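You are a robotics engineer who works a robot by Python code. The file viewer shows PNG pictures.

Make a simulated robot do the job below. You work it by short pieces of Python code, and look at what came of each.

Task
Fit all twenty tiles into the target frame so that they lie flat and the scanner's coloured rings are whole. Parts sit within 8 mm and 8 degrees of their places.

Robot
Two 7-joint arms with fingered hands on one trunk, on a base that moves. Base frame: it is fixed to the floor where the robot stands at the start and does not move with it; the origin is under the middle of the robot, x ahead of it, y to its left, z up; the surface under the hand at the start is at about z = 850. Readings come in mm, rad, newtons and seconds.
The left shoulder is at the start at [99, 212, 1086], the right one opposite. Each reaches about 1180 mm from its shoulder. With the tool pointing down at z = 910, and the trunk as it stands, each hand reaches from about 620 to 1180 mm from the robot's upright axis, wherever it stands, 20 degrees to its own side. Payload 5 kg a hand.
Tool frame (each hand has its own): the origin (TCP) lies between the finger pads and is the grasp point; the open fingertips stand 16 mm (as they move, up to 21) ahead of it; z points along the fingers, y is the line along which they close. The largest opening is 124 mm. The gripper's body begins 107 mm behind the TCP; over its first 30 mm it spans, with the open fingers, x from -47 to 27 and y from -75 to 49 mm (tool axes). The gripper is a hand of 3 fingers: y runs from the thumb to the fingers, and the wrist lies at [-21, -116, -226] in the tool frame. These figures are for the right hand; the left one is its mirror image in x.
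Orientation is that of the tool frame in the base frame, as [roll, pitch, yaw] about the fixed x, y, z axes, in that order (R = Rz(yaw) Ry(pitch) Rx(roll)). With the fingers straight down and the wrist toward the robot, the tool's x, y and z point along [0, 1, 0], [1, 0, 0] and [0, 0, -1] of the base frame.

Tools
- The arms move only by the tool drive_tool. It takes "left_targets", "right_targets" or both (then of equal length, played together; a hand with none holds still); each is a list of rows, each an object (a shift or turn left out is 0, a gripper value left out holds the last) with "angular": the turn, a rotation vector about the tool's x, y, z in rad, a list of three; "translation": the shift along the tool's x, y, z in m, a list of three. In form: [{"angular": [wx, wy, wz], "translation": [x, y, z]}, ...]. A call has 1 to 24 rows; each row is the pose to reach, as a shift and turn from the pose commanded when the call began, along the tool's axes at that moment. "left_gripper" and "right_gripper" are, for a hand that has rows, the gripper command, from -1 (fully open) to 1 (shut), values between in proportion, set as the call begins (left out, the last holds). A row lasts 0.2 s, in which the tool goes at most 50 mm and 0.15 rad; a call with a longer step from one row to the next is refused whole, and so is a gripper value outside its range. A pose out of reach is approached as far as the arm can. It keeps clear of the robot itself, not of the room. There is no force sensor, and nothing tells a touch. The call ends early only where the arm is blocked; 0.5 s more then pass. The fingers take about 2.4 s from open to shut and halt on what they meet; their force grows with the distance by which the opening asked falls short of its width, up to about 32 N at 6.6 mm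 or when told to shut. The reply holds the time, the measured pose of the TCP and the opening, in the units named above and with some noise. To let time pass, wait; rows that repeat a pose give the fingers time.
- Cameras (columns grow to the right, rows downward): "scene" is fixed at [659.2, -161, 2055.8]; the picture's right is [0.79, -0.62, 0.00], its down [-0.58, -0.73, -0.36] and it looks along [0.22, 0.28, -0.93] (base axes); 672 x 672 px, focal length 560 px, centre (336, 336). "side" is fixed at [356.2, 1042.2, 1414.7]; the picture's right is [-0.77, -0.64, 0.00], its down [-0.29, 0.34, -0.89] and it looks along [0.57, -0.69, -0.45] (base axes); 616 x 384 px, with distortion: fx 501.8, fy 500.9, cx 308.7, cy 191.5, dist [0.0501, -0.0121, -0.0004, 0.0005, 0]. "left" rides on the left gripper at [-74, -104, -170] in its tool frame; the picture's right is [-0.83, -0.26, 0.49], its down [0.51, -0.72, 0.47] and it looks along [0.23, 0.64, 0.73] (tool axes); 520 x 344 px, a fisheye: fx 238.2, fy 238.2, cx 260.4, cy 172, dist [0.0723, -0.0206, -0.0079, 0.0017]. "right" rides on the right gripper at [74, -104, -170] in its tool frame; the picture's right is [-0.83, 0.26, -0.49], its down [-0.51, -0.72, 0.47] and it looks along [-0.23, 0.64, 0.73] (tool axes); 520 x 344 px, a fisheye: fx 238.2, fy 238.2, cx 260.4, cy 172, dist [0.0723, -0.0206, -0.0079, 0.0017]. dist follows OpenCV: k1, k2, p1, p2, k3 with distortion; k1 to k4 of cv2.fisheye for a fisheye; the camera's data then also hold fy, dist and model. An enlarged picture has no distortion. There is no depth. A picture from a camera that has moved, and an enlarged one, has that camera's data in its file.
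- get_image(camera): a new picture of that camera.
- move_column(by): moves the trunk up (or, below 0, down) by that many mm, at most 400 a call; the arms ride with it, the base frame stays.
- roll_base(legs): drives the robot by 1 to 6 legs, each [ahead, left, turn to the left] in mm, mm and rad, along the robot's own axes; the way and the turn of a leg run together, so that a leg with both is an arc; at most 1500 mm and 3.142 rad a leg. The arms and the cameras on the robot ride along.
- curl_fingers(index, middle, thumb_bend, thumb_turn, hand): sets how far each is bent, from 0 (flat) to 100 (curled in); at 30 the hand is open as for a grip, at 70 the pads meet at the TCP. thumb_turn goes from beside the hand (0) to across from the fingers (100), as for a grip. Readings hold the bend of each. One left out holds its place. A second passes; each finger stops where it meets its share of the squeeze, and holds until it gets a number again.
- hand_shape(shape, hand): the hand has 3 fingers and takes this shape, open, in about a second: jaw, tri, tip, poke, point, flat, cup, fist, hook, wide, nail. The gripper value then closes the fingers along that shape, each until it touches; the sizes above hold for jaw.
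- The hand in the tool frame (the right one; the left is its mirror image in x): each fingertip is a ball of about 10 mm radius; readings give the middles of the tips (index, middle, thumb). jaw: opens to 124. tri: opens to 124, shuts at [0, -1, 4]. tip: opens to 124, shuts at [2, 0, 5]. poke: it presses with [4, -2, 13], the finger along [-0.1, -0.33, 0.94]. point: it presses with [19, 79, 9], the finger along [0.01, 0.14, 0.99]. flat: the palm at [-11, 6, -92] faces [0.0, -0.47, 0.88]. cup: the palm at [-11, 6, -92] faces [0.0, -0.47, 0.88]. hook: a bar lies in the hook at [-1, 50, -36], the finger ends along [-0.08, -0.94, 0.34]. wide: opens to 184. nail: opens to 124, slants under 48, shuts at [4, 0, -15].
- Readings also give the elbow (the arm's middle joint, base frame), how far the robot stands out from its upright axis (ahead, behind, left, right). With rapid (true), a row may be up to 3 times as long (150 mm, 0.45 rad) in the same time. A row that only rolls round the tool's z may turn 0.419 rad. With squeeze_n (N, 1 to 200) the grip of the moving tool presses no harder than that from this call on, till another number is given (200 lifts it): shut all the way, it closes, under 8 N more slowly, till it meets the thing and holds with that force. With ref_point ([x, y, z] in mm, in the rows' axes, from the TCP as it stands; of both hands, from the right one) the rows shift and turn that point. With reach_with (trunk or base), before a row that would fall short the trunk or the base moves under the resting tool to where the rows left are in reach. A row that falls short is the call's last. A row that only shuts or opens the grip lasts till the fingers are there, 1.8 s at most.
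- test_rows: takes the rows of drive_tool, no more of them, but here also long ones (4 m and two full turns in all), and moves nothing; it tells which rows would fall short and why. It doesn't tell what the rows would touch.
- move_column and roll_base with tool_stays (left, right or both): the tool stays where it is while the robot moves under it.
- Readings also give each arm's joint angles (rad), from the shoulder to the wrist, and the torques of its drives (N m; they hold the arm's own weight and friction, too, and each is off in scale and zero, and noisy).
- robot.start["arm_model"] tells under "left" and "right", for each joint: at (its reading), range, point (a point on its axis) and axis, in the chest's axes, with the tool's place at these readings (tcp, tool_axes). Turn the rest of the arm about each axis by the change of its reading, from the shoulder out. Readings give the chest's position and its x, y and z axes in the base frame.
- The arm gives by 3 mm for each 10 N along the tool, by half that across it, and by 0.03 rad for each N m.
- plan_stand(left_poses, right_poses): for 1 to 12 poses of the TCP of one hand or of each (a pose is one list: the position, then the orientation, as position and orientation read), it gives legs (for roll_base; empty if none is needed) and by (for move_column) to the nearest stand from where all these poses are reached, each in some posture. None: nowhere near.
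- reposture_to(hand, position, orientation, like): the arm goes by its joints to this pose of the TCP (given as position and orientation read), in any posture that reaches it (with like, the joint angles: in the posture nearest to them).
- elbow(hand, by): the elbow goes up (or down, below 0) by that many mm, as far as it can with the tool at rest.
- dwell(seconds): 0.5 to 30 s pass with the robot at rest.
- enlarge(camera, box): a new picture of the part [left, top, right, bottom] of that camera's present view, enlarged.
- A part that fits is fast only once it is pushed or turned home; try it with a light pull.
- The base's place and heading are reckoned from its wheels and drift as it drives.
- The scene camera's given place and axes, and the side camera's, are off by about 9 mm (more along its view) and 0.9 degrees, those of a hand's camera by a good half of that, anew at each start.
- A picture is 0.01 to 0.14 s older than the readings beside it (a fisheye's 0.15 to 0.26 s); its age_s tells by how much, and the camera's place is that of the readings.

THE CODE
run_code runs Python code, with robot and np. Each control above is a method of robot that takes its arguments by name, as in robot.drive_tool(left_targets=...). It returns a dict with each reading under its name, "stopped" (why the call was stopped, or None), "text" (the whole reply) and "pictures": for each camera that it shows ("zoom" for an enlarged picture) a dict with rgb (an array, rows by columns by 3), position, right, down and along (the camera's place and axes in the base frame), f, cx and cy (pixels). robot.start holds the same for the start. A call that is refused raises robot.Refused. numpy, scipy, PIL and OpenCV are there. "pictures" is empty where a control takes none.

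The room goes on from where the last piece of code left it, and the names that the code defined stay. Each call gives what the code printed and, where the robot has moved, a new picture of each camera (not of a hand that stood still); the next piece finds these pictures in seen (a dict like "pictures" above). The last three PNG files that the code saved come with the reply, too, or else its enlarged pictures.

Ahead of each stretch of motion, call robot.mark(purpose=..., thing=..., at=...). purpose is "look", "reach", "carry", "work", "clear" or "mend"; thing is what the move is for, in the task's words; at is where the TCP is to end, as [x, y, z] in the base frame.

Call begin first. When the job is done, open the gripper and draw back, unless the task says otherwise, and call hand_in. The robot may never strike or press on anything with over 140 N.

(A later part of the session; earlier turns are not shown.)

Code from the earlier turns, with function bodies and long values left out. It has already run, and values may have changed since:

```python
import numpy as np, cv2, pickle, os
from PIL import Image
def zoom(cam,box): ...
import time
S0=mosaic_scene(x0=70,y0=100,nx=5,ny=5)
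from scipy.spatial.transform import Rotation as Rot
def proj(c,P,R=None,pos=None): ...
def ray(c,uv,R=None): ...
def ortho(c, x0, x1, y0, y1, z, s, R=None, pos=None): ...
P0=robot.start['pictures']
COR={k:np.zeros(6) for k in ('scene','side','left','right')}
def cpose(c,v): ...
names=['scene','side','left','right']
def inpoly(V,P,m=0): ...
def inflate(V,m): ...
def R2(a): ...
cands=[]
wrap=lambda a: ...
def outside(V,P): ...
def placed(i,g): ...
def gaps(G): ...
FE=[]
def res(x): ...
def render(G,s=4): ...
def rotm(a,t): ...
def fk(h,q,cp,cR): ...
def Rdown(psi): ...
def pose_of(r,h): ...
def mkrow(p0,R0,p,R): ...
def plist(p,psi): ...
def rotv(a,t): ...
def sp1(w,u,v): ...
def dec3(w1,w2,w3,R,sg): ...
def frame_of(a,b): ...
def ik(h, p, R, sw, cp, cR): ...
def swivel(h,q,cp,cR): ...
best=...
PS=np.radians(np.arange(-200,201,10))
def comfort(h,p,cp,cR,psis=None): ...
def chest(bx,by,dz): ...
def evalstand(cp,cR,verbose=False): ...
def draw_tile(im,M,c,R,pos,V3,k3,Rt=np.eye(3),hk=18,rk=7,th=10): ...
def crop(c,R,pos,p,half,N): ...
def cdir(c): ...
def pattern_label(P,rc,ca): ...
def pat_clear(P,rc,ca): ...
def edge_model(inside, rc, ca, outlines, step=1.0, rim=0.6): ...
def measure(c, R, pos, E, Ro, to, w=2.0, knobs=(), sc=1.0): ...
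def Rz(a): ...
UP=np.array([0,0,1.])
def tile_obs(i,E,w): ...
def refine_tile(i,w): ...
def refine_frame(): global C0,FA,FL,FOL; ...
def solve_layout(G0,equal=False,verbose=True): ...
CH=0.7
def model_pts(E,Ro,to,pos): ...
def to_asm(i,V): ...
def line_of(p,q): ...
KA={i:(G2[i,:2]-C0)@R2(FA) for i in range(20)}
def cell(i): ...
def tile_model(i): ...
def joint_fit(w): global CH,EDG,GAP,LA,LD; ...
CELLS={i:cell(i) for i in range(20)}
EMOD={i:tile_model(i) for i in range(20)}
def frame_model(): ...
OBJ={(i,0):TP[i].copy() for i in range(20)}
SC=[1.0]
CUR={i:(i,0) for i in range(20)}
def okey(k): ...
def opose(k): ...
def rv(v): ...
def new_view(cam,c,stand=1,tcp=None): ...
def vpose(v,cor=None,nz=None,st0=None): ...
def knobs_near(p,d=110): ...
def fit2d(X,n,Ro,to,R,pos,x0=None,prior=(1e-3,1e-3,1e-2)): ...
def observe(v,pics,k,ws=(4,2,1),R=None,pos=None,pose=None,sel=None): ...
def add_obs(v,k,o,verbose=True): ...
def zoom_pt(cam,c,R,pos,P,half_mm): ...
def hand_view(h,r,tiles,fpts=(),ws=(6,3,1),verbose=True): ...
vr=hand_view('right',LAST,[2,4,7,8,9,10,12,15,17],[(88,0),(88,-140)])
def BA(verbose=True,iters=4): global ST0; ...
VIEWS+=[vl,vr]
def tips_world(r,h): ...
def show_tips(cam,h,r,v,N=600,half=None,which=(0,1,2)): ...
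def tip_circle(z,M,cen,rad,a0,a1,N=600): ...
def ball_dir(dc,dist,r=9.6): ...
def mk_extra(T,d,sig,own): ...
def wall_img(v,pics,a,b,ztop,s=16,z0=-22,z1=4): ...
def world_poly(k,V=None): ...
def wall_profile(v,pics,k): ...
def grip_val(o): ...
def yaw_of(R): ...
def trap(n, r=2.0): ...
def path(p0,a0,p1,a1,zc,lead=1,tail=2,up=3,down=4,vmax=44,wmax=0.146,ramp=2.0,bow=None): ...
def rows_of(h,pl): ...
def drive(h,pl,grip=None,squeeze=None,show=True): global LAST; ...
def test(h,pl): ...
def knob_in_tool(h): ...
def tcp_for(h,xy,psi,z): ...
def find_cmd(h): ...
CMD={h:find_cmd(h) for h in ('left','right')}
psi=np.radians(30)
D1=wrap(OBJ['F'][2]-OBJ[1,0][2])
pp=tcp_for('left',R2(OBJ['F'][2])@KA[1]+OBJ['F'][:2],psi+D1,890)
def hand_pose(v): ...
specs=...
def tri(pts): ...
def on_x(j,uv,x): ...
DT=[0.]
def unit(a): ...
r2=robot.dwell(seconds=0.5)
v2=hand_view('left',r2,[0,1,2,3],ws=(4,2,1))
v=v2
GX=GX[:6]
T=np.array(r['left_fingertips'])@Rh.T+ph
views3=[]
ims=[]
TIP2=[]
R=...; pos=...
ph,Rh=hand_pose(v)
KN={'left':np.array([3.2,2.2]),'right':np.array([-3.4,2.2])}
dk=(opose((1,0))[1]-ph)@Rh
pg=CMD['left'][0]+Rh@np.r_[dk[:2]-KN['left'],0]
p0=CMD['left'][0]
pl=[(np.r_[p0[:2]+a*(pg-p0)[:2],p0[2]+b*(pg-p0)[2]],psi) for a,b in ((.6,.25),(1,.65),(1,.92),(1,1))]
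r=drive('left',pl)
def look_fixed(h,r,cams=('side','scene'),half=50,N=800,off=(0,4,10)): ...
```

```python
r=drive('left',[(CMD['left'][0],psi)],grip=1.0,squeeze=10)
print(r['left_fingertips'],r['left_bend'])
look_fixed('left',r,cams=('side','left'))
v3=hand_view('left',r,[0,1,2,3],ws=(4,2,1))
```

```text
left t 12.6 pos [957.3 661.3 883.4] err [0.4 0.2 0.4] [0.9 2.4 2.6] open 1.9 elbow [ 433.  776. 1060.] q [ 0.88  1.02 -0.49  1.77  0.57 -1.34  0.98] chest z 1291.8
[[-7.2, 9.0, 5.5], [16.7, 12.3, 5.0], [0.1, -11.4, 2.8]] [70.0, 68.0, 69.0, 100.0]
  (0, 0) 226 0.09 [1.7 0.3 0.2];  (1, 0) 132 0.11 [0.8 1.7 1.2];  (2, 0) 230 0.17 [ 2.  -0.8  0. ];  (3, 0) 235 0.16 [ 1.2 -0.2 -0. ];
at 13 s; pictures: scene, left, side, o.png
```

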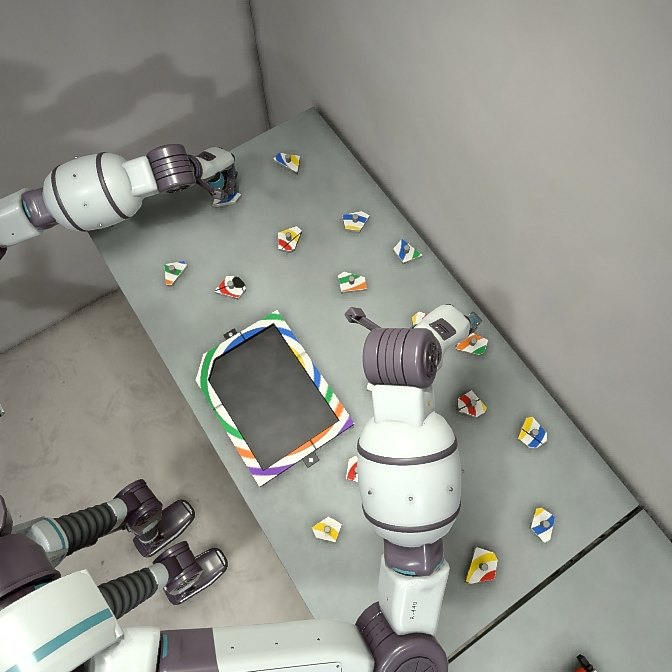

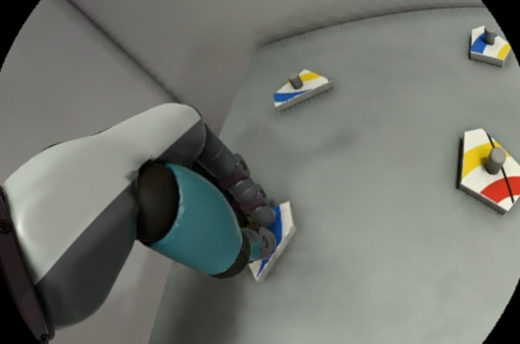

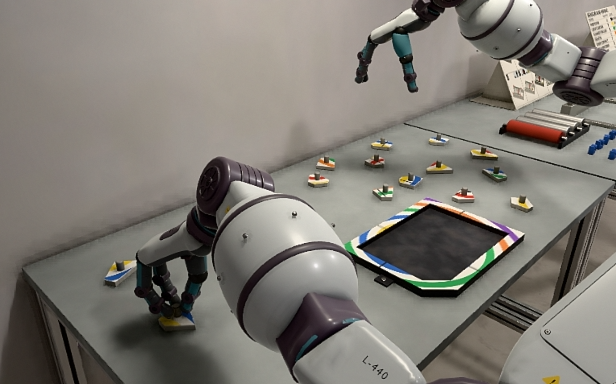

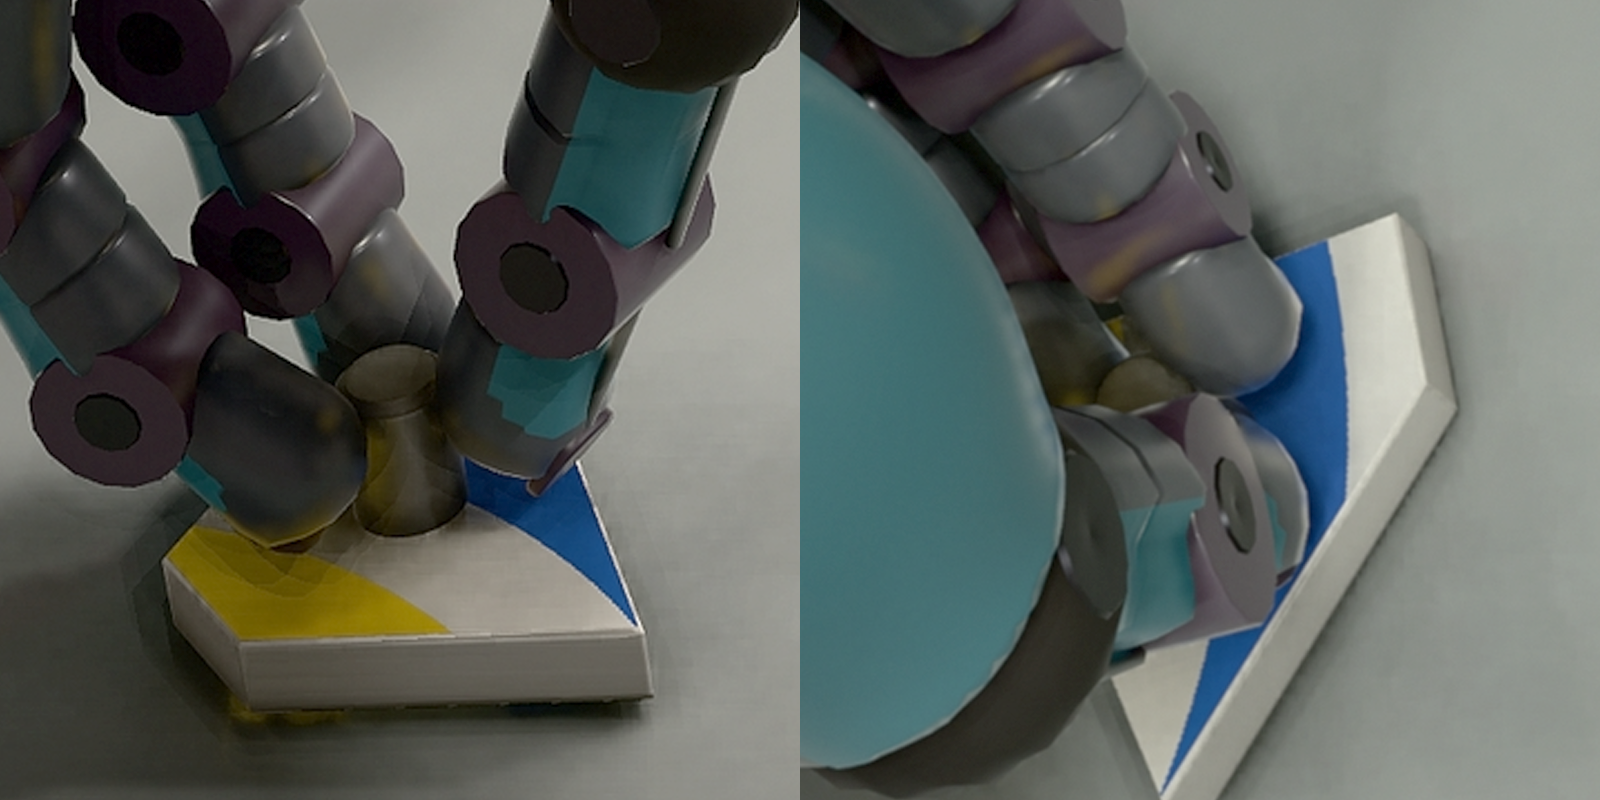

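```python
lib6=r'''
def fit6(cams,i,Ro,to,ws=(4,2,1.2,1),prior=None,others=True,verbose=True,sel=None):
    # cams: list of (pic,R,pos); prior=(Rp,tp,sig6)
    E=EMOD[i]; Rp,tp,sg=prior if prior is not None else (Ro,to,np.r_[.1,.1,.2,8,8,4])
    if sel is not None: E=E[sel]
    for w in ws:
        X=[];N=[];Pc=[];cnt=[]
        kn=[(to,Ro[:,2])]+[(opose(k)[1],UP) for j,k in CUR.items() if k is not None and j!=i and np.linalg.norm(OBJ[k][:2]-to[:2])<110]
        for c,R,pos in cams:
            idx,n,off,XL=measure(c,R,pos,E,Ro,to,w,kn,SC[0]); X.append(XL*SC[0]);N.append(n@R);Pc.append(np.tile(pos,(len(idx),1)));cnt.append(len(idx))
        X=np.vstack(X);N=np.vstack(N);Pc=np.vstack(Pc)
        if len(X)<12: return None
        for it in range(8):
            Y=X@Ro.T; r=((Y+to-Pc)*N).sum(1); J=np.c_[np.cross(Y,N),N]; W=1/(1+(r/(w*.4 if it<3 else .2))**2)/(.1**2*6)
            e=np.r_[Rot.from_matrix(Ro@Rp.T).as_rotvec(),to-tp]; H=J.T@(J*W[:,None])+np.diag(1/sg**2); d=-np.linalg.solve(H,J.T@(W*r)+e/sg**2)
            Ro=rv(d[:3])@Ro; to=to+d[3:]
    sd=np.sqrt(np.diag(np.linalg.inv(H))); g=abs(r)<.4; ci=np.cumsum([0]+cnt)
    o=dict(R=Ro,t=to,sd=sd,n=[int(g[a:b].sum()) for a,b in zip(ci[:-1],ci[1:])],frac=g.mean(),rms=np.sqrt((r[g]**2).mean()),yaw=np.arctan2(Ro[1,0]-Ro[0,1],Ro[0,0]+Ro[1,1]),tilt=np.degrees(np.cross(UP,Ro[:,2])[:2]),pts=(X@Ro.T+to)[g])
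    if verbose: print('  tile',i,'t',to.round(2),'yaw %.2f'%np.degrees(o['yaw']),'tilt',o['tilt'].round(2),'n',o['n'],'frac %.2f rms %.2f'%(o['frac'],o['rms']),'sd',np.degrees(sd[:3]).round(2),sd[3:].round(2))
    return o
FULL={c:P0[c] for c in ('scene','side')}
def fixed_cams(p,which=('scene','side'),half=55):
    out=[]
    for cam in which:
        R,pos=vpose(VIEWS[names.index(cam)]); z=zoom_pt(cam,FULL[cam],R,pos,p,half)
        if z is not None: out.append((z,R,pos))
    return out
def overlay(cams,i,o,name='o.png',half=55,N=620,extra=()):
    ims=[]
    for c,R,pos in cams:
        im,M=crop(c,R,pos,o['t'],half,N); im=(255*(im/255.)**.8).astype(np.uint8)
        f=lambda P:np.round((np.c_[proj(c,P,R,pos)-0.5,np.ones(len(P))]@M.T)*8).astype(np.int32)
        V=np.c_[CELLS[i]*SC[0],np.full(len(CELLS[i]),-CH)]@o['R'].T+o['t']
        cv2.polylines(im,[f(V)],True,(255,0,255),1,cv2.LINE_AA,3); cv2.polylines(im,[f(V-10.6*o['R'][:,2])],True,(0,255,255),1,cv2.LINE_AA,3)
        for P in extra: cv2.polylines(im,[f(P)],True,(255,255,0),1,cv2.LINE_AA,3)
        ims.append(im)
    Image.fromarray(np.hstack(ims)).save(name)
'''
exec(lib6)
ob1=v3['obs'].pop((1,0)); VIEWS.append(v3); BA(); print((v3['nz']*[1e3,1e3,1e3,1,1,1]).round(1))
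Ro,to=opose((1,0)); print(to,np.degrees(OBJ[1,0][2]))
cams=[(v3['pics'][1,0][0],)+vpose(v3)]+fixed_cams(to)
for sub in ([0],[1],[2],[0,1],[0,1,2]): o=fit6([cams[k] for k in sub],1,Ro,to)
overlay(cams,1,o); ph,Rh=hand_pose(v3); print((o['t']-ph)@Rh,np.degrees(o['R'][:,2]@Rh))
```

```text
left [-0.1 -0.6];left [-0.6 -0.2];right [-0.2 -0. ];right [ 0.3 -0.1];side [ 0.3 -0.4];side [ 0.3 -0.3];side [-0.2  1. ];side [-0.1  2.2];side [-0.1  1.7];scene [-0.2  0.7];left [0.3 0.4];BA rms 0.148 Z {'T': np.float64(861.53), 'F': np.float64(867.52), 'P': np.float64(867.52)} sdZ 0.58 sc 1.0025 F [760.48 215.69] -4.95 [0.52 0.48]
  scene [-0.65  0.01  0.55] [ -1.  -11.5  -8.1] [1.  0.6 1.2]
  side [ 0.41  0.42 -0.31] [-9.3 -7.5 10.8] [0.9 0.5 0.9]
  left [0.09 0.14 0.29] [-1.8 -4.7 10.1] [0.4 0.4 0.4]
  right [-0.28 -0.08 -0.37] [4.8 6.2 2.9] [0.5 0.5 0.7]
  st0 [-7.300e-02  2.487e+00 -2.000e-03]
[ 0.9  0.5  0.5 -0.6 -0.1 -0.4]
[956.98667133 665.68846258 861.52754954] 151.06064009405065
  tile 1 t [956.47 666.63 862.17] yaw 153.06 tilt [0.12 1.09] n [132] frac 1.00 rms 0.05 sd [0.77 0.53 0.37] [0.13 0.24 0.33]
  tile 1 t [956.32 666.59 862.  ] yaw 154.37 tilt [-0.71  1.76] n [145] frac 0.97 rms 0.09 sd [0.57 0.56 0.44] [0.56 1.48 2.12]
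  tile 1 t [954.59 667.76 863.67] yaw 154.15 tilt [-0.96  2.53] n [132] frac 1.00 rms 0.12 sd [0.43 0.38 0.3 ] [1.23 0.76 1.12]
  tile 1 t [956.46 666.56 862.05] yaw 152.79 tilt [-0.86  0.39] n [132, 142] frac 0.98 rms 0.15 sd [0.36 0.36 0.27] [0.08 0.15 0.23]
  tile 1 t [956.39 666.55 861.96] yaw 154.15 tilt [-1.06  2.18] n [133, 143, 132] frac 0.99 rms 0.16 sd [0.19 0.12 0.1 ] [0.04 0.04 0.05]
[ 4.75439627  2.47447062 21.07847063] [-2.46346539e-03  2.32780247e+00 -5.72484732e+01]
at 13 s; pictures: o.png
```

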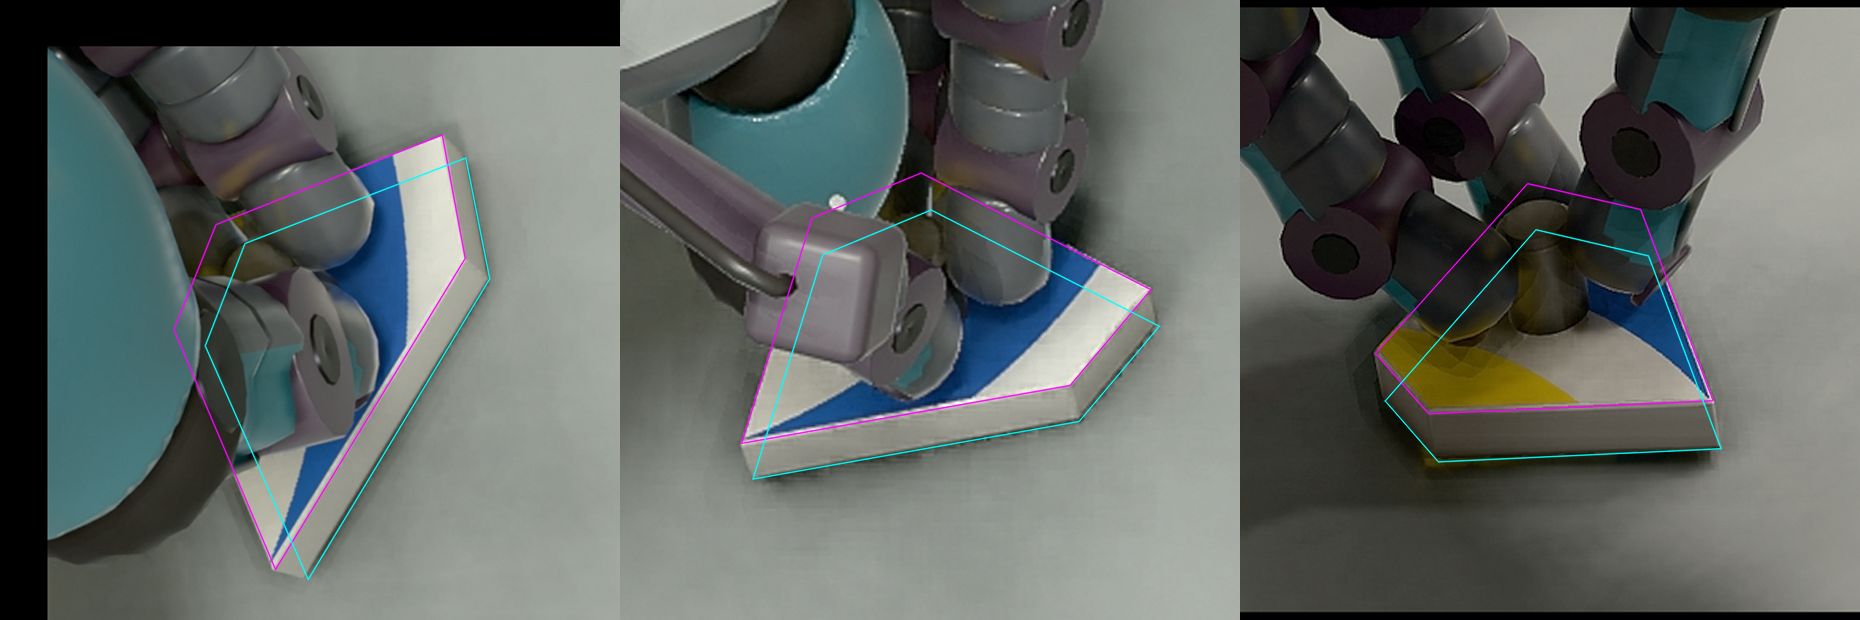

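```python
CUR[1]=None
p0=CMD['left'][0]
robot.mark(purpose='carry',thing='tile',at=pp.round().tolist())
r=drive('left',[(p0+[0,0,dz],psi) for dz in (4,12,20,24,24)])
print(r['left_fingertips'],r['left_bend'])
v4=hand_view('left',r,[0,2,3],ws=(4,2,1)); VIEWS.append(v4); BA(False); print((v4['nz']*[1e3,1e3,1e3,1,1,1]).round(1))
Ro,to=o['R'],o['t']+[0,0,24]; R,pos=vpose(v4)
cams=[(zoom_pt('left',v4['full'],R,pos,to,55),R,pos)]+fixed_cams(to)
for sub in ([0],[1],[2],[0,1],[0,1,2]): o=fit6([cams[k] for k in sub],1,Ro,to)
overlay(cams,1,o); ph,Rh=hand_pose(v4); print((o['t']-ph)@Rh,np.degrees(o['R'][:,2]@Rh))
```

```text
left t 13.8 pos [956.7 661.  907.9] err [-0.2 -0.1  0.9] [0.9 2.4 2.6] open 1.9 elbow [ 438.  778. 1070.] q [ 0.9   1.03 -0.48  1.78  0.6  -1.38  0.97] chest z 1291.7
[[-8.1, 9.3, 4.6], [16.7, 12.3, 5.0], [-0.3, -12.4, 4.3]] [70.0, 68.0, 69.0, 100.0]
  (0, 0) 229 0.18 [3.9 0.4 0.2];  (2, 0) 218 0.22 [ 3.8 -2.2  0. ];  (3, 0) 237 0.25 [ 2.2 -1.2  0.1];
BA rms 0.147 Z {'T': np.float64(861.97), 'F': np.float64(867.96), 'P': np.float64(867.96)} sdZ 0.56 sc 1.0019 F [760.54 216.03] -5.01 [0.51 0.47]
[ 0.3  1.   1.  -1.2  0.2 -1.4]
  tile 1 t [957.43 666.19 884.6 ] yaw 154.73 tilt [-1.2  -0.75] n [137] frac 1.00 rms 0.07 sd [0.75 0.54 0.37] [0.13 0.24 0.33]
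  tile 1 t [957.08 665.41 887.8 ] yaw 155.79 tilt [-2.09  0.91] n [143] frac 0.97 rms 0.12 sd [0.57 0.55 0.44] [0.58 1.55 2.16]
  tile 1 t [955.83 667.66 888.03] yaw 155.51 tilt [-2.7   0.47] n [120] frac 1.00 rms 0.13 sd [0.49 0.43 0.34] [1.3  0.79 1.12]
  tile 1 t [955.01 661.79 892.08] yaw 158.28 tilt [-5.16  4.77] n [100, 124] frac 0.85 rms 0.13 sd [0.4  0.36 0.26] [0.1  0.17 0.27]
  tile 1 t [958.01 666.02 886.  ] yaw 154.86 tilt [-3.66  0.66] n [48, 101, 114] frac 0.78 rms 0.20 sd [0.22 0.15 0.12] [0.05 0.05 0.06]
[ 2.82086846  4.6026259  20.46092566] [  2.98896374   2.28056952 -57.17229616]
at 14 s; pictures: scene, left, side, o.png
```

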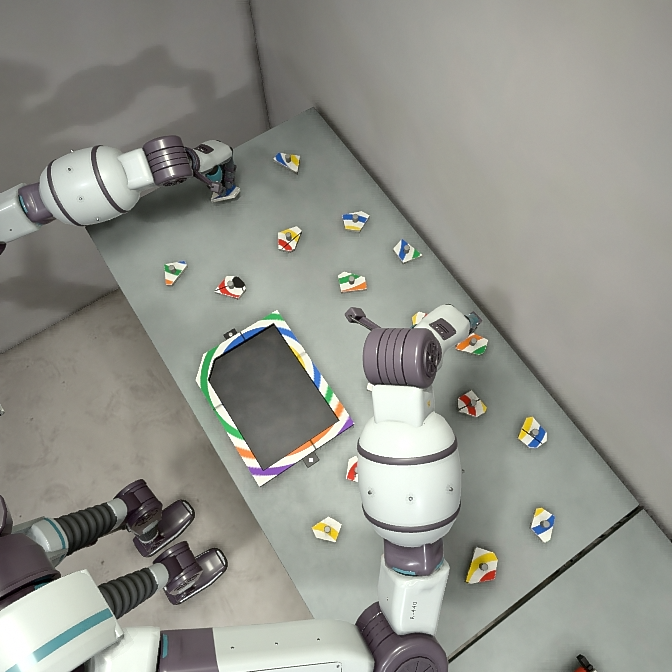

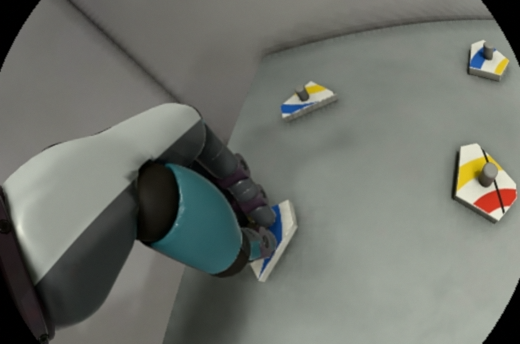

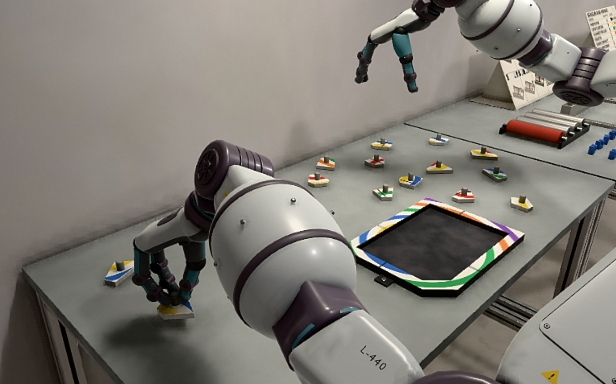

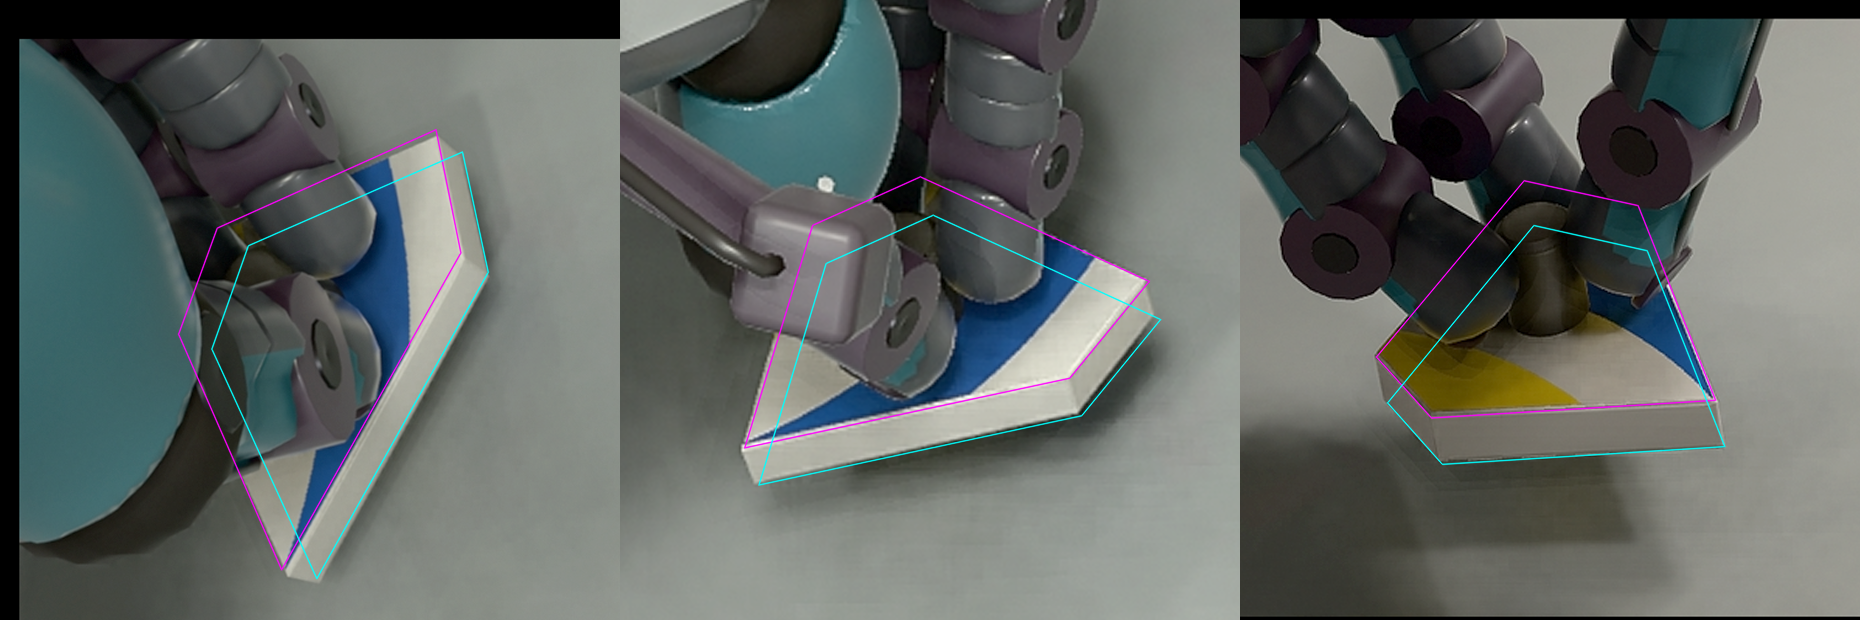

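```python
VIEWS.pop(); r=robot.dwell(seconds=0.5); LAST=r
print(r['clock'],r['left_position'],r['left_orientation'],r['left_fingertips'],r['left_opening'])
v4=hand_view('left',r,[0,2,3],ws=(4,2,1)); VIEWS.append(v4); BA(False); print((v4['nz']*[1e3,1e3,1e3,1,1,1]).round(1))
Ro,to=o['R'],o['t']; R,pos=vpose(v4)
cams=[(zoom_pt('left',v4['full'],R,pos,to,55),R,pos)]+fixed_cams(to)
for sub in ([0],[1],[2],[0,1],[1,2],[0,1,2]): o=fit6([cams[k] for k in sub],1,Ro,to)
overlay(cams,1,o); ph,Rh=hand_pose(v4); print((o['t']-ph)@Rh,np.degrees(o['R'][:,2]@Rh))
```

```text
14.3 [956.8, 660.9, 907.9] [-3.14, -0.002, 2.099] [[-8.1, 9.3, 4.6], [15.2, 12.3, 6.1], [-0.3, -12.4, 4.3]] 0.7
  (0, 0) 229 0.09 [ 0.9 -1.  -0. ];  (2, 0) 232 0.20 [ 0.8 -0.9 -0.1];  (3, 0) 264 0.08 [ 0.8 -0.5 -0.2];
BA rms 0.148 Z {'T': np.float64(861.57), 'F': np.float64(867.56), 'P': np.float64(867.56)} sdZ 0.56 sc 1.0024 F [760.61 215.76] -4.99 [0.51 0.47]
[ 0.8  0.6  1.4 -1.1  0.4 -0.1]
  tile 1 t [957.62 666.42 886.01] yaw 154.71 tilt [-1.11 -0.82] n [137] frac 1.00 rms 0.07 sd [0.75 0.54 0.37] [0.13 0.25 0.33]
  tile 1 t [957.14 665.15 887.47] yaw 155.32 tilt [-1.59  1.51] n [143] frac 0.95 rms 0.10 sd [0.57 0.53 0.42] [0.58 1.55 2.17]
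  tile 1 t [955.38 667.85 887.99] yaw 154.83 tilt [-1.93  0.59] n [117] frac 1.00 rms 0.13 sd [0.47 0.4  0.33] [1.29 0.79 1.11]
  tile 1 t [957.66 666.77 885.21] yaw 155.77 tilt [-1.12  1.6 ] n [122, 138] frac 0.92 rms 0.12 sd [0.37 0.38 0.27] [0.08 0.15 0.23]
  tile 1 t [957.62 666.39 885.65] yaw 154.99 tilt [-1.65  1.16] n [143, 117] frac 0.97 rms 0.12 sd [0.21 0.13 0.12] [0.05 0.05 0.05]
  tile 1 t [957.58 666.51 885.63] yaw 155.40 tilt [-1.26  1.05] n [123, 138, 120] frac 0.94 rms 0.14 sd [0.19 0.13 0.1 ] [0.04 0.04 0.05]
[ 3.42733238  4.28347088 22.19083917] [  0.73060871   1.44741076 -57.27283442]
at 14 s; pictures: scene, side, o.png
```

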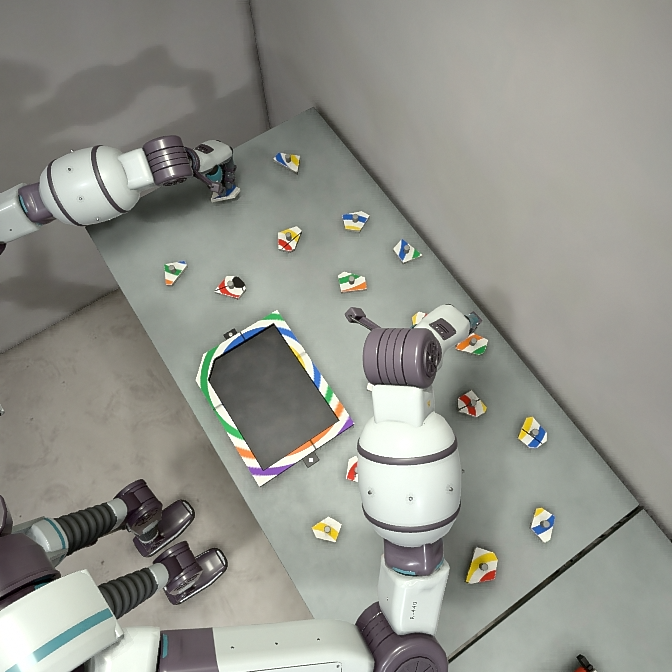

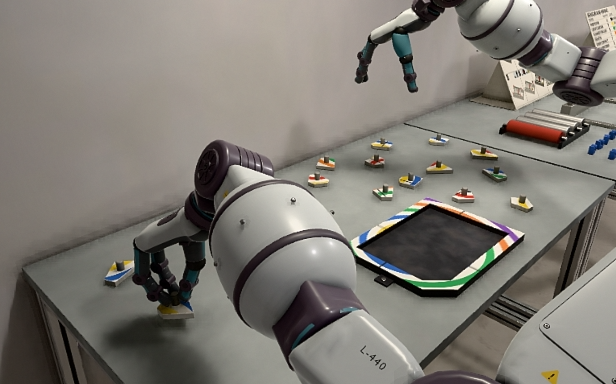

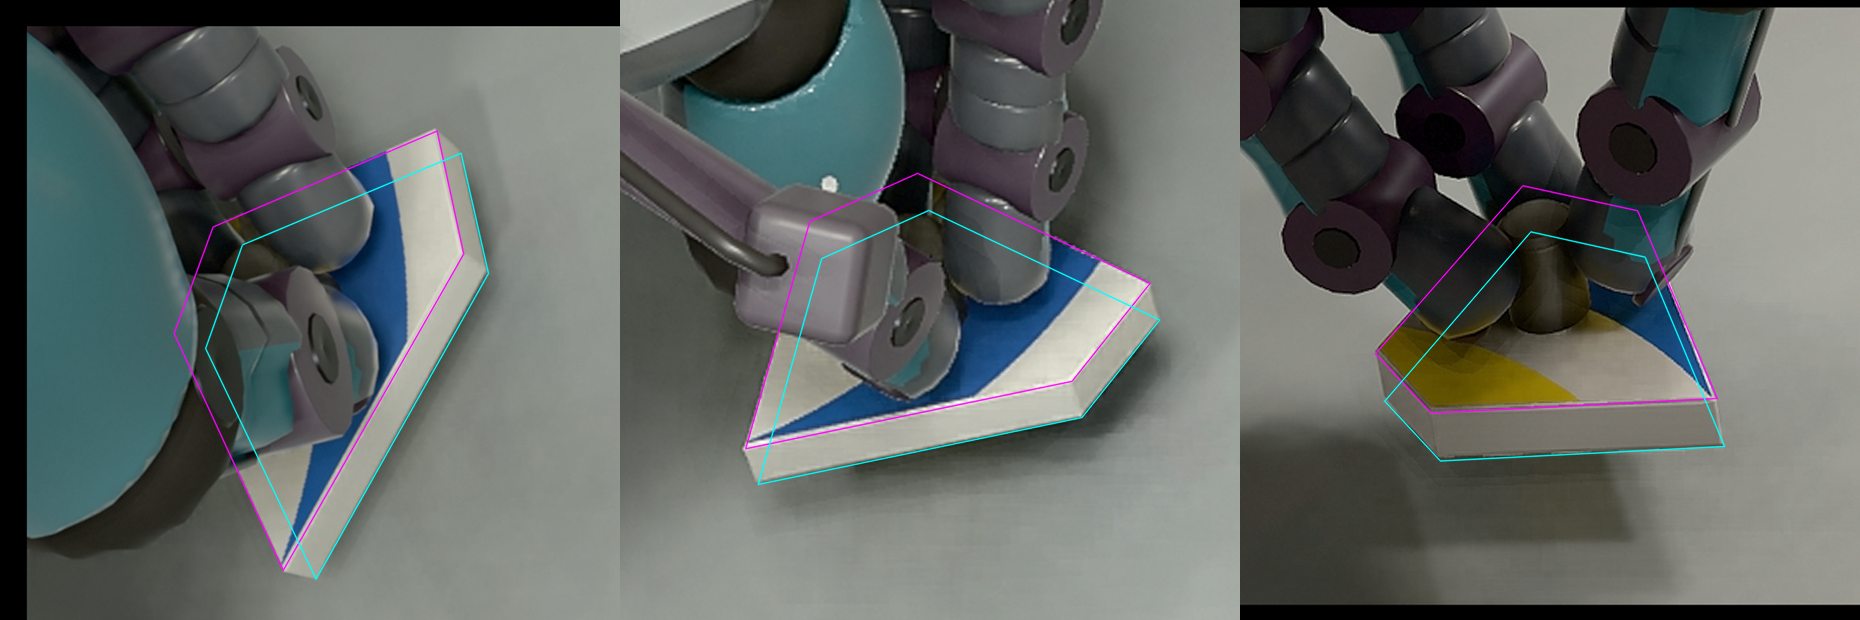

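```python
GX=[g[:5]+(1.0,) for g in GX]; BA(False)
INH={'left':(Rh.T@o['R'],(o['t']-ph)@Rh)}
Rs,ps=vpose(VIEWS[0]); Rd,pd=vpose(VIEWS[1])
zc=zoom('left',[20,0,280,180]); Rl,pl_=vpose(v4)
zs=zoom('scene',[230,0,380,150])
zh=zoom('side',[100,190,260,340])
Image.fromarray(np.hstack([np.pad(zc['rgb'],((0,152),(0,0),(0,0))),zs['rgb'],np.pad((255*(zh['rgb']/255.)**.6).astype(np.uint8),((0,672-zh['rgb'].shape[0]),(0,0),(0,0)))])).save('o.png')
print(zc['rgb'].shape,zh['rgb'].shape)
O=ortho(S0,1130,1330,-300,500,849.6,2,Rs,ps); O2=ortho(vr['full'],1130,1330,-300,500,849.6,2,*vpose(vr))
Image.fromarray(np.vstack([O,O2])).save('o2.png')
print({i:OBJ[i,0][:2].round() for i in (0,2,4,8,9,13)})
```

```text
BA rms 0.148 Z {'T': np.float64(861.76), 'F': np.float64(867.76), 'P': np.float64(867.76)} sdZ 0.92 sc 1.0024 F [760.22 215.84] -5.0 [0.74 0.62]
(520, 520, 3) (385, 616, 3)
{0: array([1145.,  653.]), 2: array([1167.,  406.]), 4: array([1208.,  262.]), 8: array([1118.,   96.]), 9: array([1170.,  -11.]), 13: array([1129., -243.])}
at 14 s; pictures: o.png, o2.png
```

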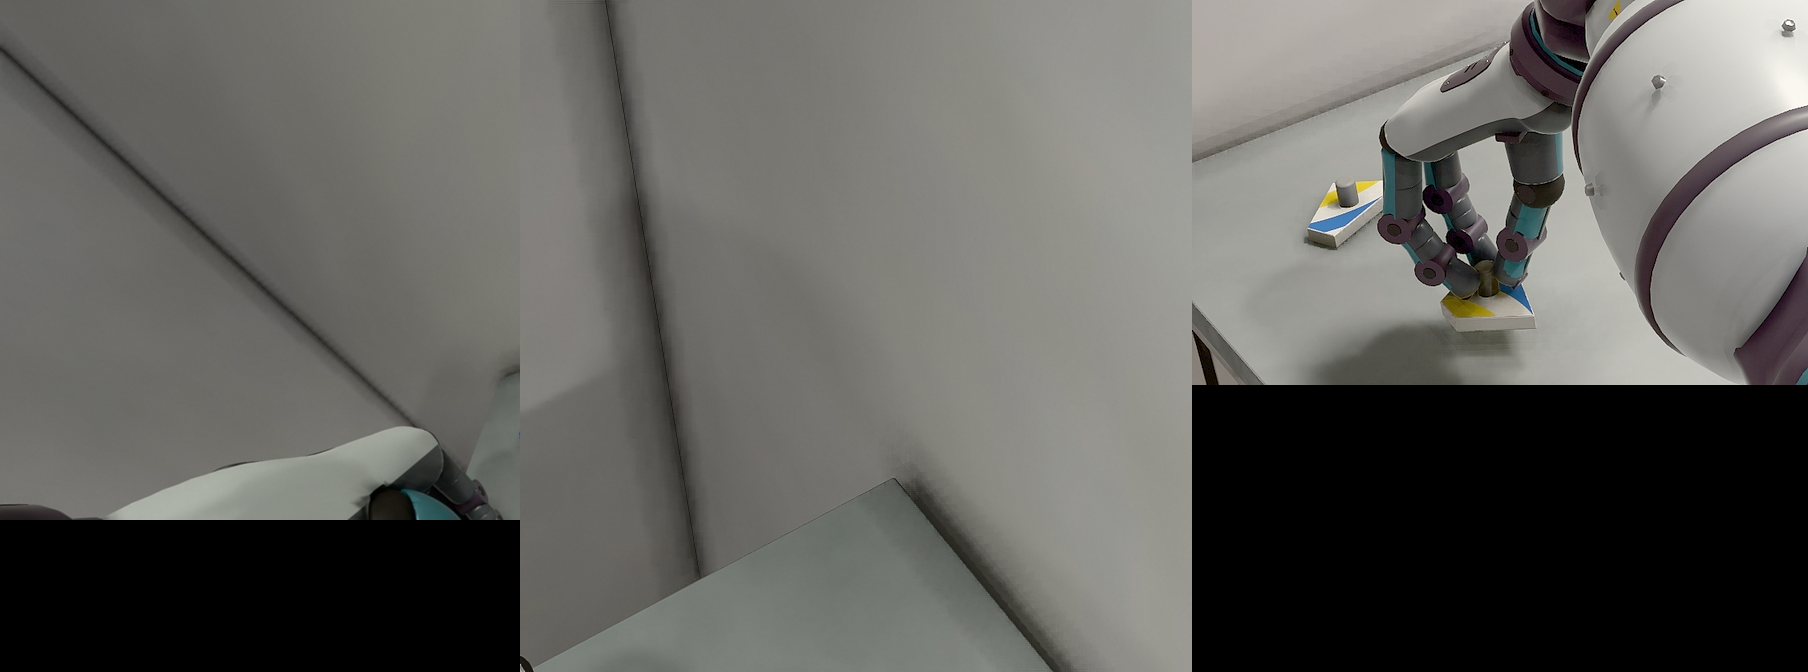

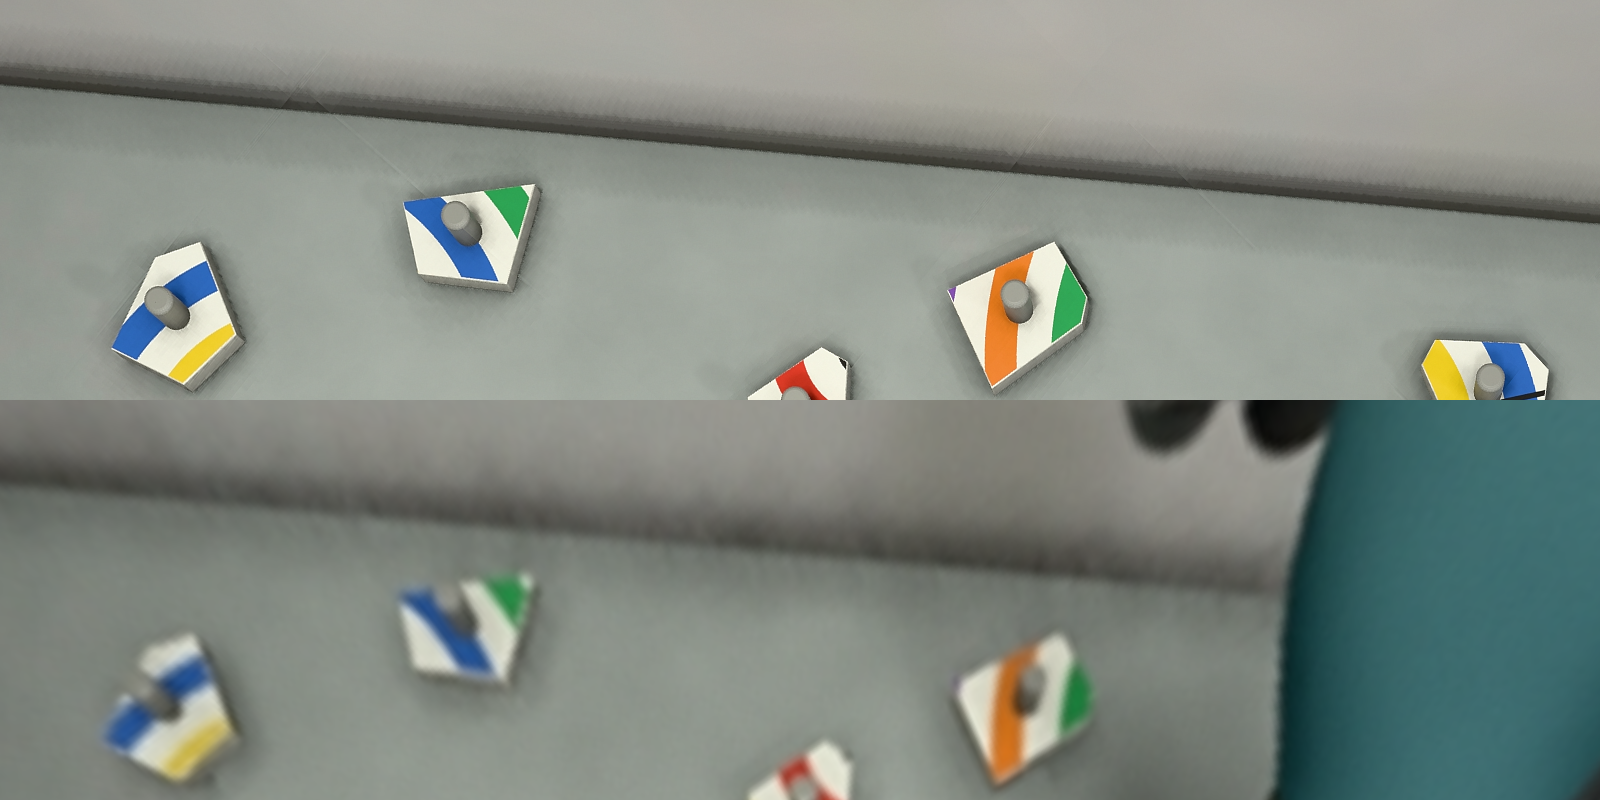

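```python
def hline(c,R,pos,uvs):
    d=ray(c,np.array(uvs,float),R); d=d[:,:2]/np.linalg.norm(d[:,:2],axis=1)[:,None]; print(np.degrees(np.arctan2(d[:,1],d[:,0]))); return pos[:2],unit(d.mean(0))
a,da=hline(zc,Rl,pl_,[(20,66),(200,229),(400,411)]); b,db=hline(zs,Rs,ps,[(606-520,0),(655-520,305),(699-520,570)])
t=np.linalg.solve(np.c_[da,-db],b-a); cn=a+da*t[0]; print('corner',cn)
e0=np.array([1330-85/2,500.]); e1=np.array([1330-223/2,-300.]); nw=unit([(e0-e1)[1],-(e0-e1)[0]]); print('edge normal',nw,'wall beyond edge',(cn-e0)@nw,{i:round((e0-OBJ[i,0][:2])@nw,1) for i in (0,2,4,8,9,13)})
ph,Rh=hand_pose(v4); views3=[(zh,Rd,pd,np.array([[1.,0,0],[0,1,0]]))]
for nm,uv,x in (('mid DIP',(1431,272),27.5),('mid PIP',(1394,229),28.5),('mid MCP',(1392,137),18),('idx DIP',(1460,241),3),('idx PIP',(1436,198),4),('th IP',(1510,243),12.5),('th MCP',(1540,191),0)): print(nm,on_x(0,(uv[0]-1192,uv[1]),x))
```

```text
[51.23664457 51.11589554 50.93102409]
[61.15762716 61.18031467 61.16067233]
corner [1347.02728765 1089.1971791 ]
edge normal [ 0.99630109 -0.08593097] wall beyond edge 8.676817062103712 {0: np.float64(155.1), 2: np.float64(112.1), 4: np.float64(58.4), 8: np.float64(134.4), 9: np.float64(73.1), 13: np.float64(93.9)}
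mid DIP [27.5 27.6 -7.5]
mid PIP [ 28.5  46.8 -38.1]
mid MCP [ 18.   44.3 -97.3]
idx DIP [  3.   18.6 -14.1]
idx PIP [  4.   29.9 -46. ]
th IP [ 12.5 -19.3 -24.3]
th MCP [  0.  -37.  -56.3]
at 14 s; pictures: none, as the robot has not moved
```

```python
def cell_normals(i):
    V=CELLS[i]; d=np.roll(V,-1,0)-V; L=np.linalg.norm(d,axis=1); return np.c_[d[:,1],-d[:,0]]/L[:,None],L
NB={}
for e,i,a,j,b,th,ln in cands: NB[i,a]=j; NB[j,b]=i
for i,a,k in FE: NB[i,a]='w'
DIRS=np.c_[np.cos(np.radians(np.arange(0,360,3))),np.sin(np.radians(np.arange(0,360,3)))]
from functools import lru_cache
@lru_cache(None)
def openness(i,pl):
    n,L=cell_normals(i); act=[a for a in range(len(n)) if NB[i,a]=='w' or NB[i,a] in pl]
    if not act: return 1.
    return float((-(DIRS@n[act].T)).min(1).max())
def caps(a,b,r,n=6): return [np.r_[np.array(a)+(np.array(b)-np.array(a))*t,r] for t in np.linspace(0,1,n)]
FING=np.array(caps((15.5,16.5,5),(15.5,32,-6.5),9.8)+caps((9,32,-6.5),(22,32,-6.5),10,3)+caps((15.5,32,-6.5),(16,50,-37),10)+caps((-9,17,4.5),(-9,24,-13),9.8)+caps((-15,24,-13),(-3,24,-13),10,3)+caps((0,-17,3.5),(0,-26,-22),11))
def finger_clear(h,psi_a,rel):
    # psi_a: hand yaw in the same axes as rel (neighbour knob minus own knob)
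    s=1 if h=='left' else -1; q=rel@Rdown(psi_a)[:2,:2]; q=q*[s,1]+[3.4,3.0]
    dxy=np.maximum(np.linalg.norm(FING[:,:2]-q,axis=1)-7,0); dz=np.maximum(2.0-FING[:,2],0); return (np.hypot(dxy,dz)-FING[:,3]).min()
cp2=np.array(LAST['chest position']); cR2=np.array(LAST['chest axes']).T
def nominal(i): return R2(OBJ['F'][2])@(KA[i]*SC[0])+OBJ['F'][:2]
OPT={}
HANDS={i:(['left'] if i in(0,1,2,3,4,5) else ['left','right'] if i in(6,7,8,10) else ['right']) for i in range(20)}
NEAR={i:[j for j in range(20) if j!=i and np.linalg.norm(KA[i]-KA[j])<66] for i in range(20)}
for i in range(20):
    OPT[i]=[]
    for h in HANDS[i]:
        s=1 if h=='right' else -1
        m1=comfort(h,np.r_[OBJ[i,0][:2],883],cp2,cR2)[0][:,1:7].max(1); D0=wrap(OBJ['F'][2]-OBJ[i,0][2])
        for D in (D0,D0-np.sign(D0)*2*np.pi):
            if abs(D)>3.4: continue
            m2=comfort(h,np.r_[nominal(i),890],cp2,cR2,PS+D)[0][:,1:7].max(1)
            for k,a in enumerate(PS):
                m=min(m1[k],m2[k]); b=a+D
                if m<0.15 or max(s*a,s*b)>2.5 or min(s*a,s*b)<-1.7: continue
                if i==4 and not(0.3<a<0.8): continue
                if i==9 and abs(a)>1.0: continue
                c=25*max(0,0.6-m)+6*max(0,max(s*a,s*b)-2.0)+6*max(0,-1.0-min(s*a,s*b))+abs(D)/.146
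                OPT[i].append((h,a,b,c,{j:finger_clear(h,b-OBJ['F'][2],KA[j]-KA[i]) for j in NEAR[i]}))
print({i:len(OPT[i]) for i in OPT})
NOM={i:nominal(i) for i in range(20)}
def search(init,beam=1500):
    B=[init]
    for step in range(20-len(init[1])):
        NX={}
        for cost,pl,st,last,hist in B:
            for i in range(20):
                if i in pl: continue
                op=openness(i,frozenset(j for j in pl if j in NBS[i])); c0=cost+(40*max(0,0.35-op)+(10 if op<0.05 else 0) if len(pl)<19 else (0 if i in(7,9) else 15))
                for h,a,b,c,fc in OPT[i]:
                    cl=min([9]+[x for j,x in fc.items() if j in pl]); p,ya=st[h]
                    cc=c0+c+4*max(0,5-cl)+(30 if cl<2 else 0)+max(np.hypot(*(p-OBJ[i,0][:2]))/44,abs(a-ya)/.146)+1.5*abs(a-ya)+(10 if h!=last else 0)
                    key=(pl|{i},i,h,round(b/.6))
                    if key not in NX or cc<NX[key][0]: NX[key]=(cc,key[0],{**st,h:(NOM[i],b)},h,hist+[(i,h,a,b,op,cl)])
        def rank(s):
            return s[0]+sum(HB[i]+(1 if len(s[1])<19 else 0)*25*max(0,0.35-openness(i,frozenset(j for j in s[1] if j in NBS[i]))) for i in range(20) if i not in s[1])
        B=sorted(NX.values(),key=rank)[:beam]
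    return B[0]
NBS={i:{NB[i,a] for a in range(len(CELLS[i]))} for i in range(20)}
HB={i:min(o[3] for o in OPT[i])+np.hypot(*(OBJ[i,0][:2]-[735,180]))/44 for i in range(20)}
t=time.time()
best=search((0,frozenset([1]),{'left':(NOM[1],psi+D1),'right':(CMD['right'][0][:2],0.)},'left',[]),beam=400)
print(time.time()-t,best[0])
for i,h,a,b,op,cl in best[4]: print(i,h,'%.0f -> %.0f'%(np.degrees(a),np.degrees(b)),'open %.2f clear %.1f'%(op,cl))
```

```text
{0: 13, 1: 8, 2: 0, 3: 13, 4: 3, 5: 16, 6: 13, 7: 39, 8: 27, 9: 5, 10: 31, 11: 11, 12: 16, 13: 12, 14: 12, 15: 7, 16: 2, 17: 9, 18: 8, 19: 9}
Traceback (most recent call last):
  File "code46", line 60, in <module>
    HB={i:min(o[3] for o in OPT[i])+np.hypot(*(OBJ[i,0][:2]-[735,180]))/44 for i in range(20)}
          ~~~^^^^^^^^^^^^^^^^^^^^^^
ValueError: min() iterable argument is empty
at 14 s; pictures: none, as the robot has not moved
```

```python
HANDS[2]=['left','right']
def build_opts(i):
    out=[]
    for h in HANDS[i]:
        s=1 if h=='right' else -1
        m1=comfort(h,np.r_[OBJ[i,0][:2],883],cp2,cR2)[0][:,1:8].max(1); D0=wrap(OBJ['F'][2]-OBJ[i,0][2])
        for D in (D0,D0-np.sign(D0)*2*np.pi):
            if abs(D)>3.4: continue
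            m2=comfort(h,np.r_[nominal(i),890],cp2,cR2,PS+D)[0][:,1:8].max(1)
            for k,a in enumerate(PS):
                m=min(m1[k],m2[k]); b=a+D
                if m<0.1 or max(s*a,s*b)>2.7 or min(s*a,s*b)<-1.9: continue
                if i==4 and not(0.3<a<0.8): continue
                if i==9 and abs(a)>1.0: continue
                if i in(2,16): print(i,h,np.degrees([a,b]).round(),m1[k].round(2),m2[k].round(2))
                c=25*max(0,0.6-m)+6*max(0,max(s*a,s*b)-2.0)+6*max(0,-1.0-min(s*a,s*b))+abs(D)/.146
                out.append((h,a,b,c,{j:finger_clear(h,b-OBJ['F'][2],KA[j]-KA[i]) for j in NEAR[i]}))
    return out
OPT={i:build_opts(i) for i in range(20)}
HB={i:min(o[3] for o in OPT[i])+np.hypot(*(OBJ[i,0][:2]-[735,180]))/44 for i in range(20)}
t=time.time()
best=search((0,frozenset([1]),{'left':(NOM[1],psi+D1),'right':(CMD['right'][0][:2],0.)},'left',[]),beam=500)
print(time.time()-t,best[0])
for i,h,a,b,op,cl in best[4]: print(i,h,'%.0f -> %.0f'%(np.degrees(a),np.degrees(b)),'open %.2f clear %.1f'%(op,cl))
```

```text
2 left [-20.  91.] 0.82 0.15
2 left [-10. 101.] 0.87 0.25
2 right [-10. 101.] 0.13 0.75
2 right [  0. 111.] 0.19 0.85
2 right [ 10. 121.] 0.23 0.93
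2 right [ 20. 131.] 0.26 0.87
2 right [ 30. 141.] 0.27 0.84
2 right [ 40. 151.] 0.21 0.8
16 right [  70. -100.] 0.43 0.24
16 right [ 80. -90.] 0.52 0.13
16 right [120. -50.] 0.79 0.1
16 right [130. -40.] 0.77 0.2
16 right [140. -30.] 0.69 0.31
16 right [150. -20.] 0.61 0.3
10.423327922821045 585.6988014774806
7 left -110 -> -83 open 0.71 clear 9.0
2 left -10 -> 101 open 0.39 clear 9.0
0 left 50 -> -63 open 0.71 clear 9.0
3 left -40 -> 39 open 0.42 clear 9.0
4 left 30 -> 17 open 0.55 clear 9.0
10 left 10 -> -55 open 0.67 clear 7.6
8 left -80 -> -71 open 0.55 clear 9.0
5 left -130 -> -96 open 0.87 clear 6.0
13 right 0 -> -17 open 0.42 clear 6.9
17 right 90 -> 65 open 0.77 clear 9.0
12 right 110 -> 100 open 0.30 clear 9.0
16 right 150 -> -20 open 0.28 clear 7.7
14 right -60 -> 36 open 0.39 clear 6.2
11 right 70 -> -12 open 0.27 clear 9.0
18 right 0 -> 115 open -0.16 clear 9.0
19 right 120 -> -4 open 0.05 clear 9.0
6 right -40 -> 150 open -0.02 clear 9.0
15 right 120 -> -19 open -0.56 clear 9.0
9 right -30 -> 120 open -0.64 clear 9.0
at 14 s; pictures: none, as the robot has not moved
```

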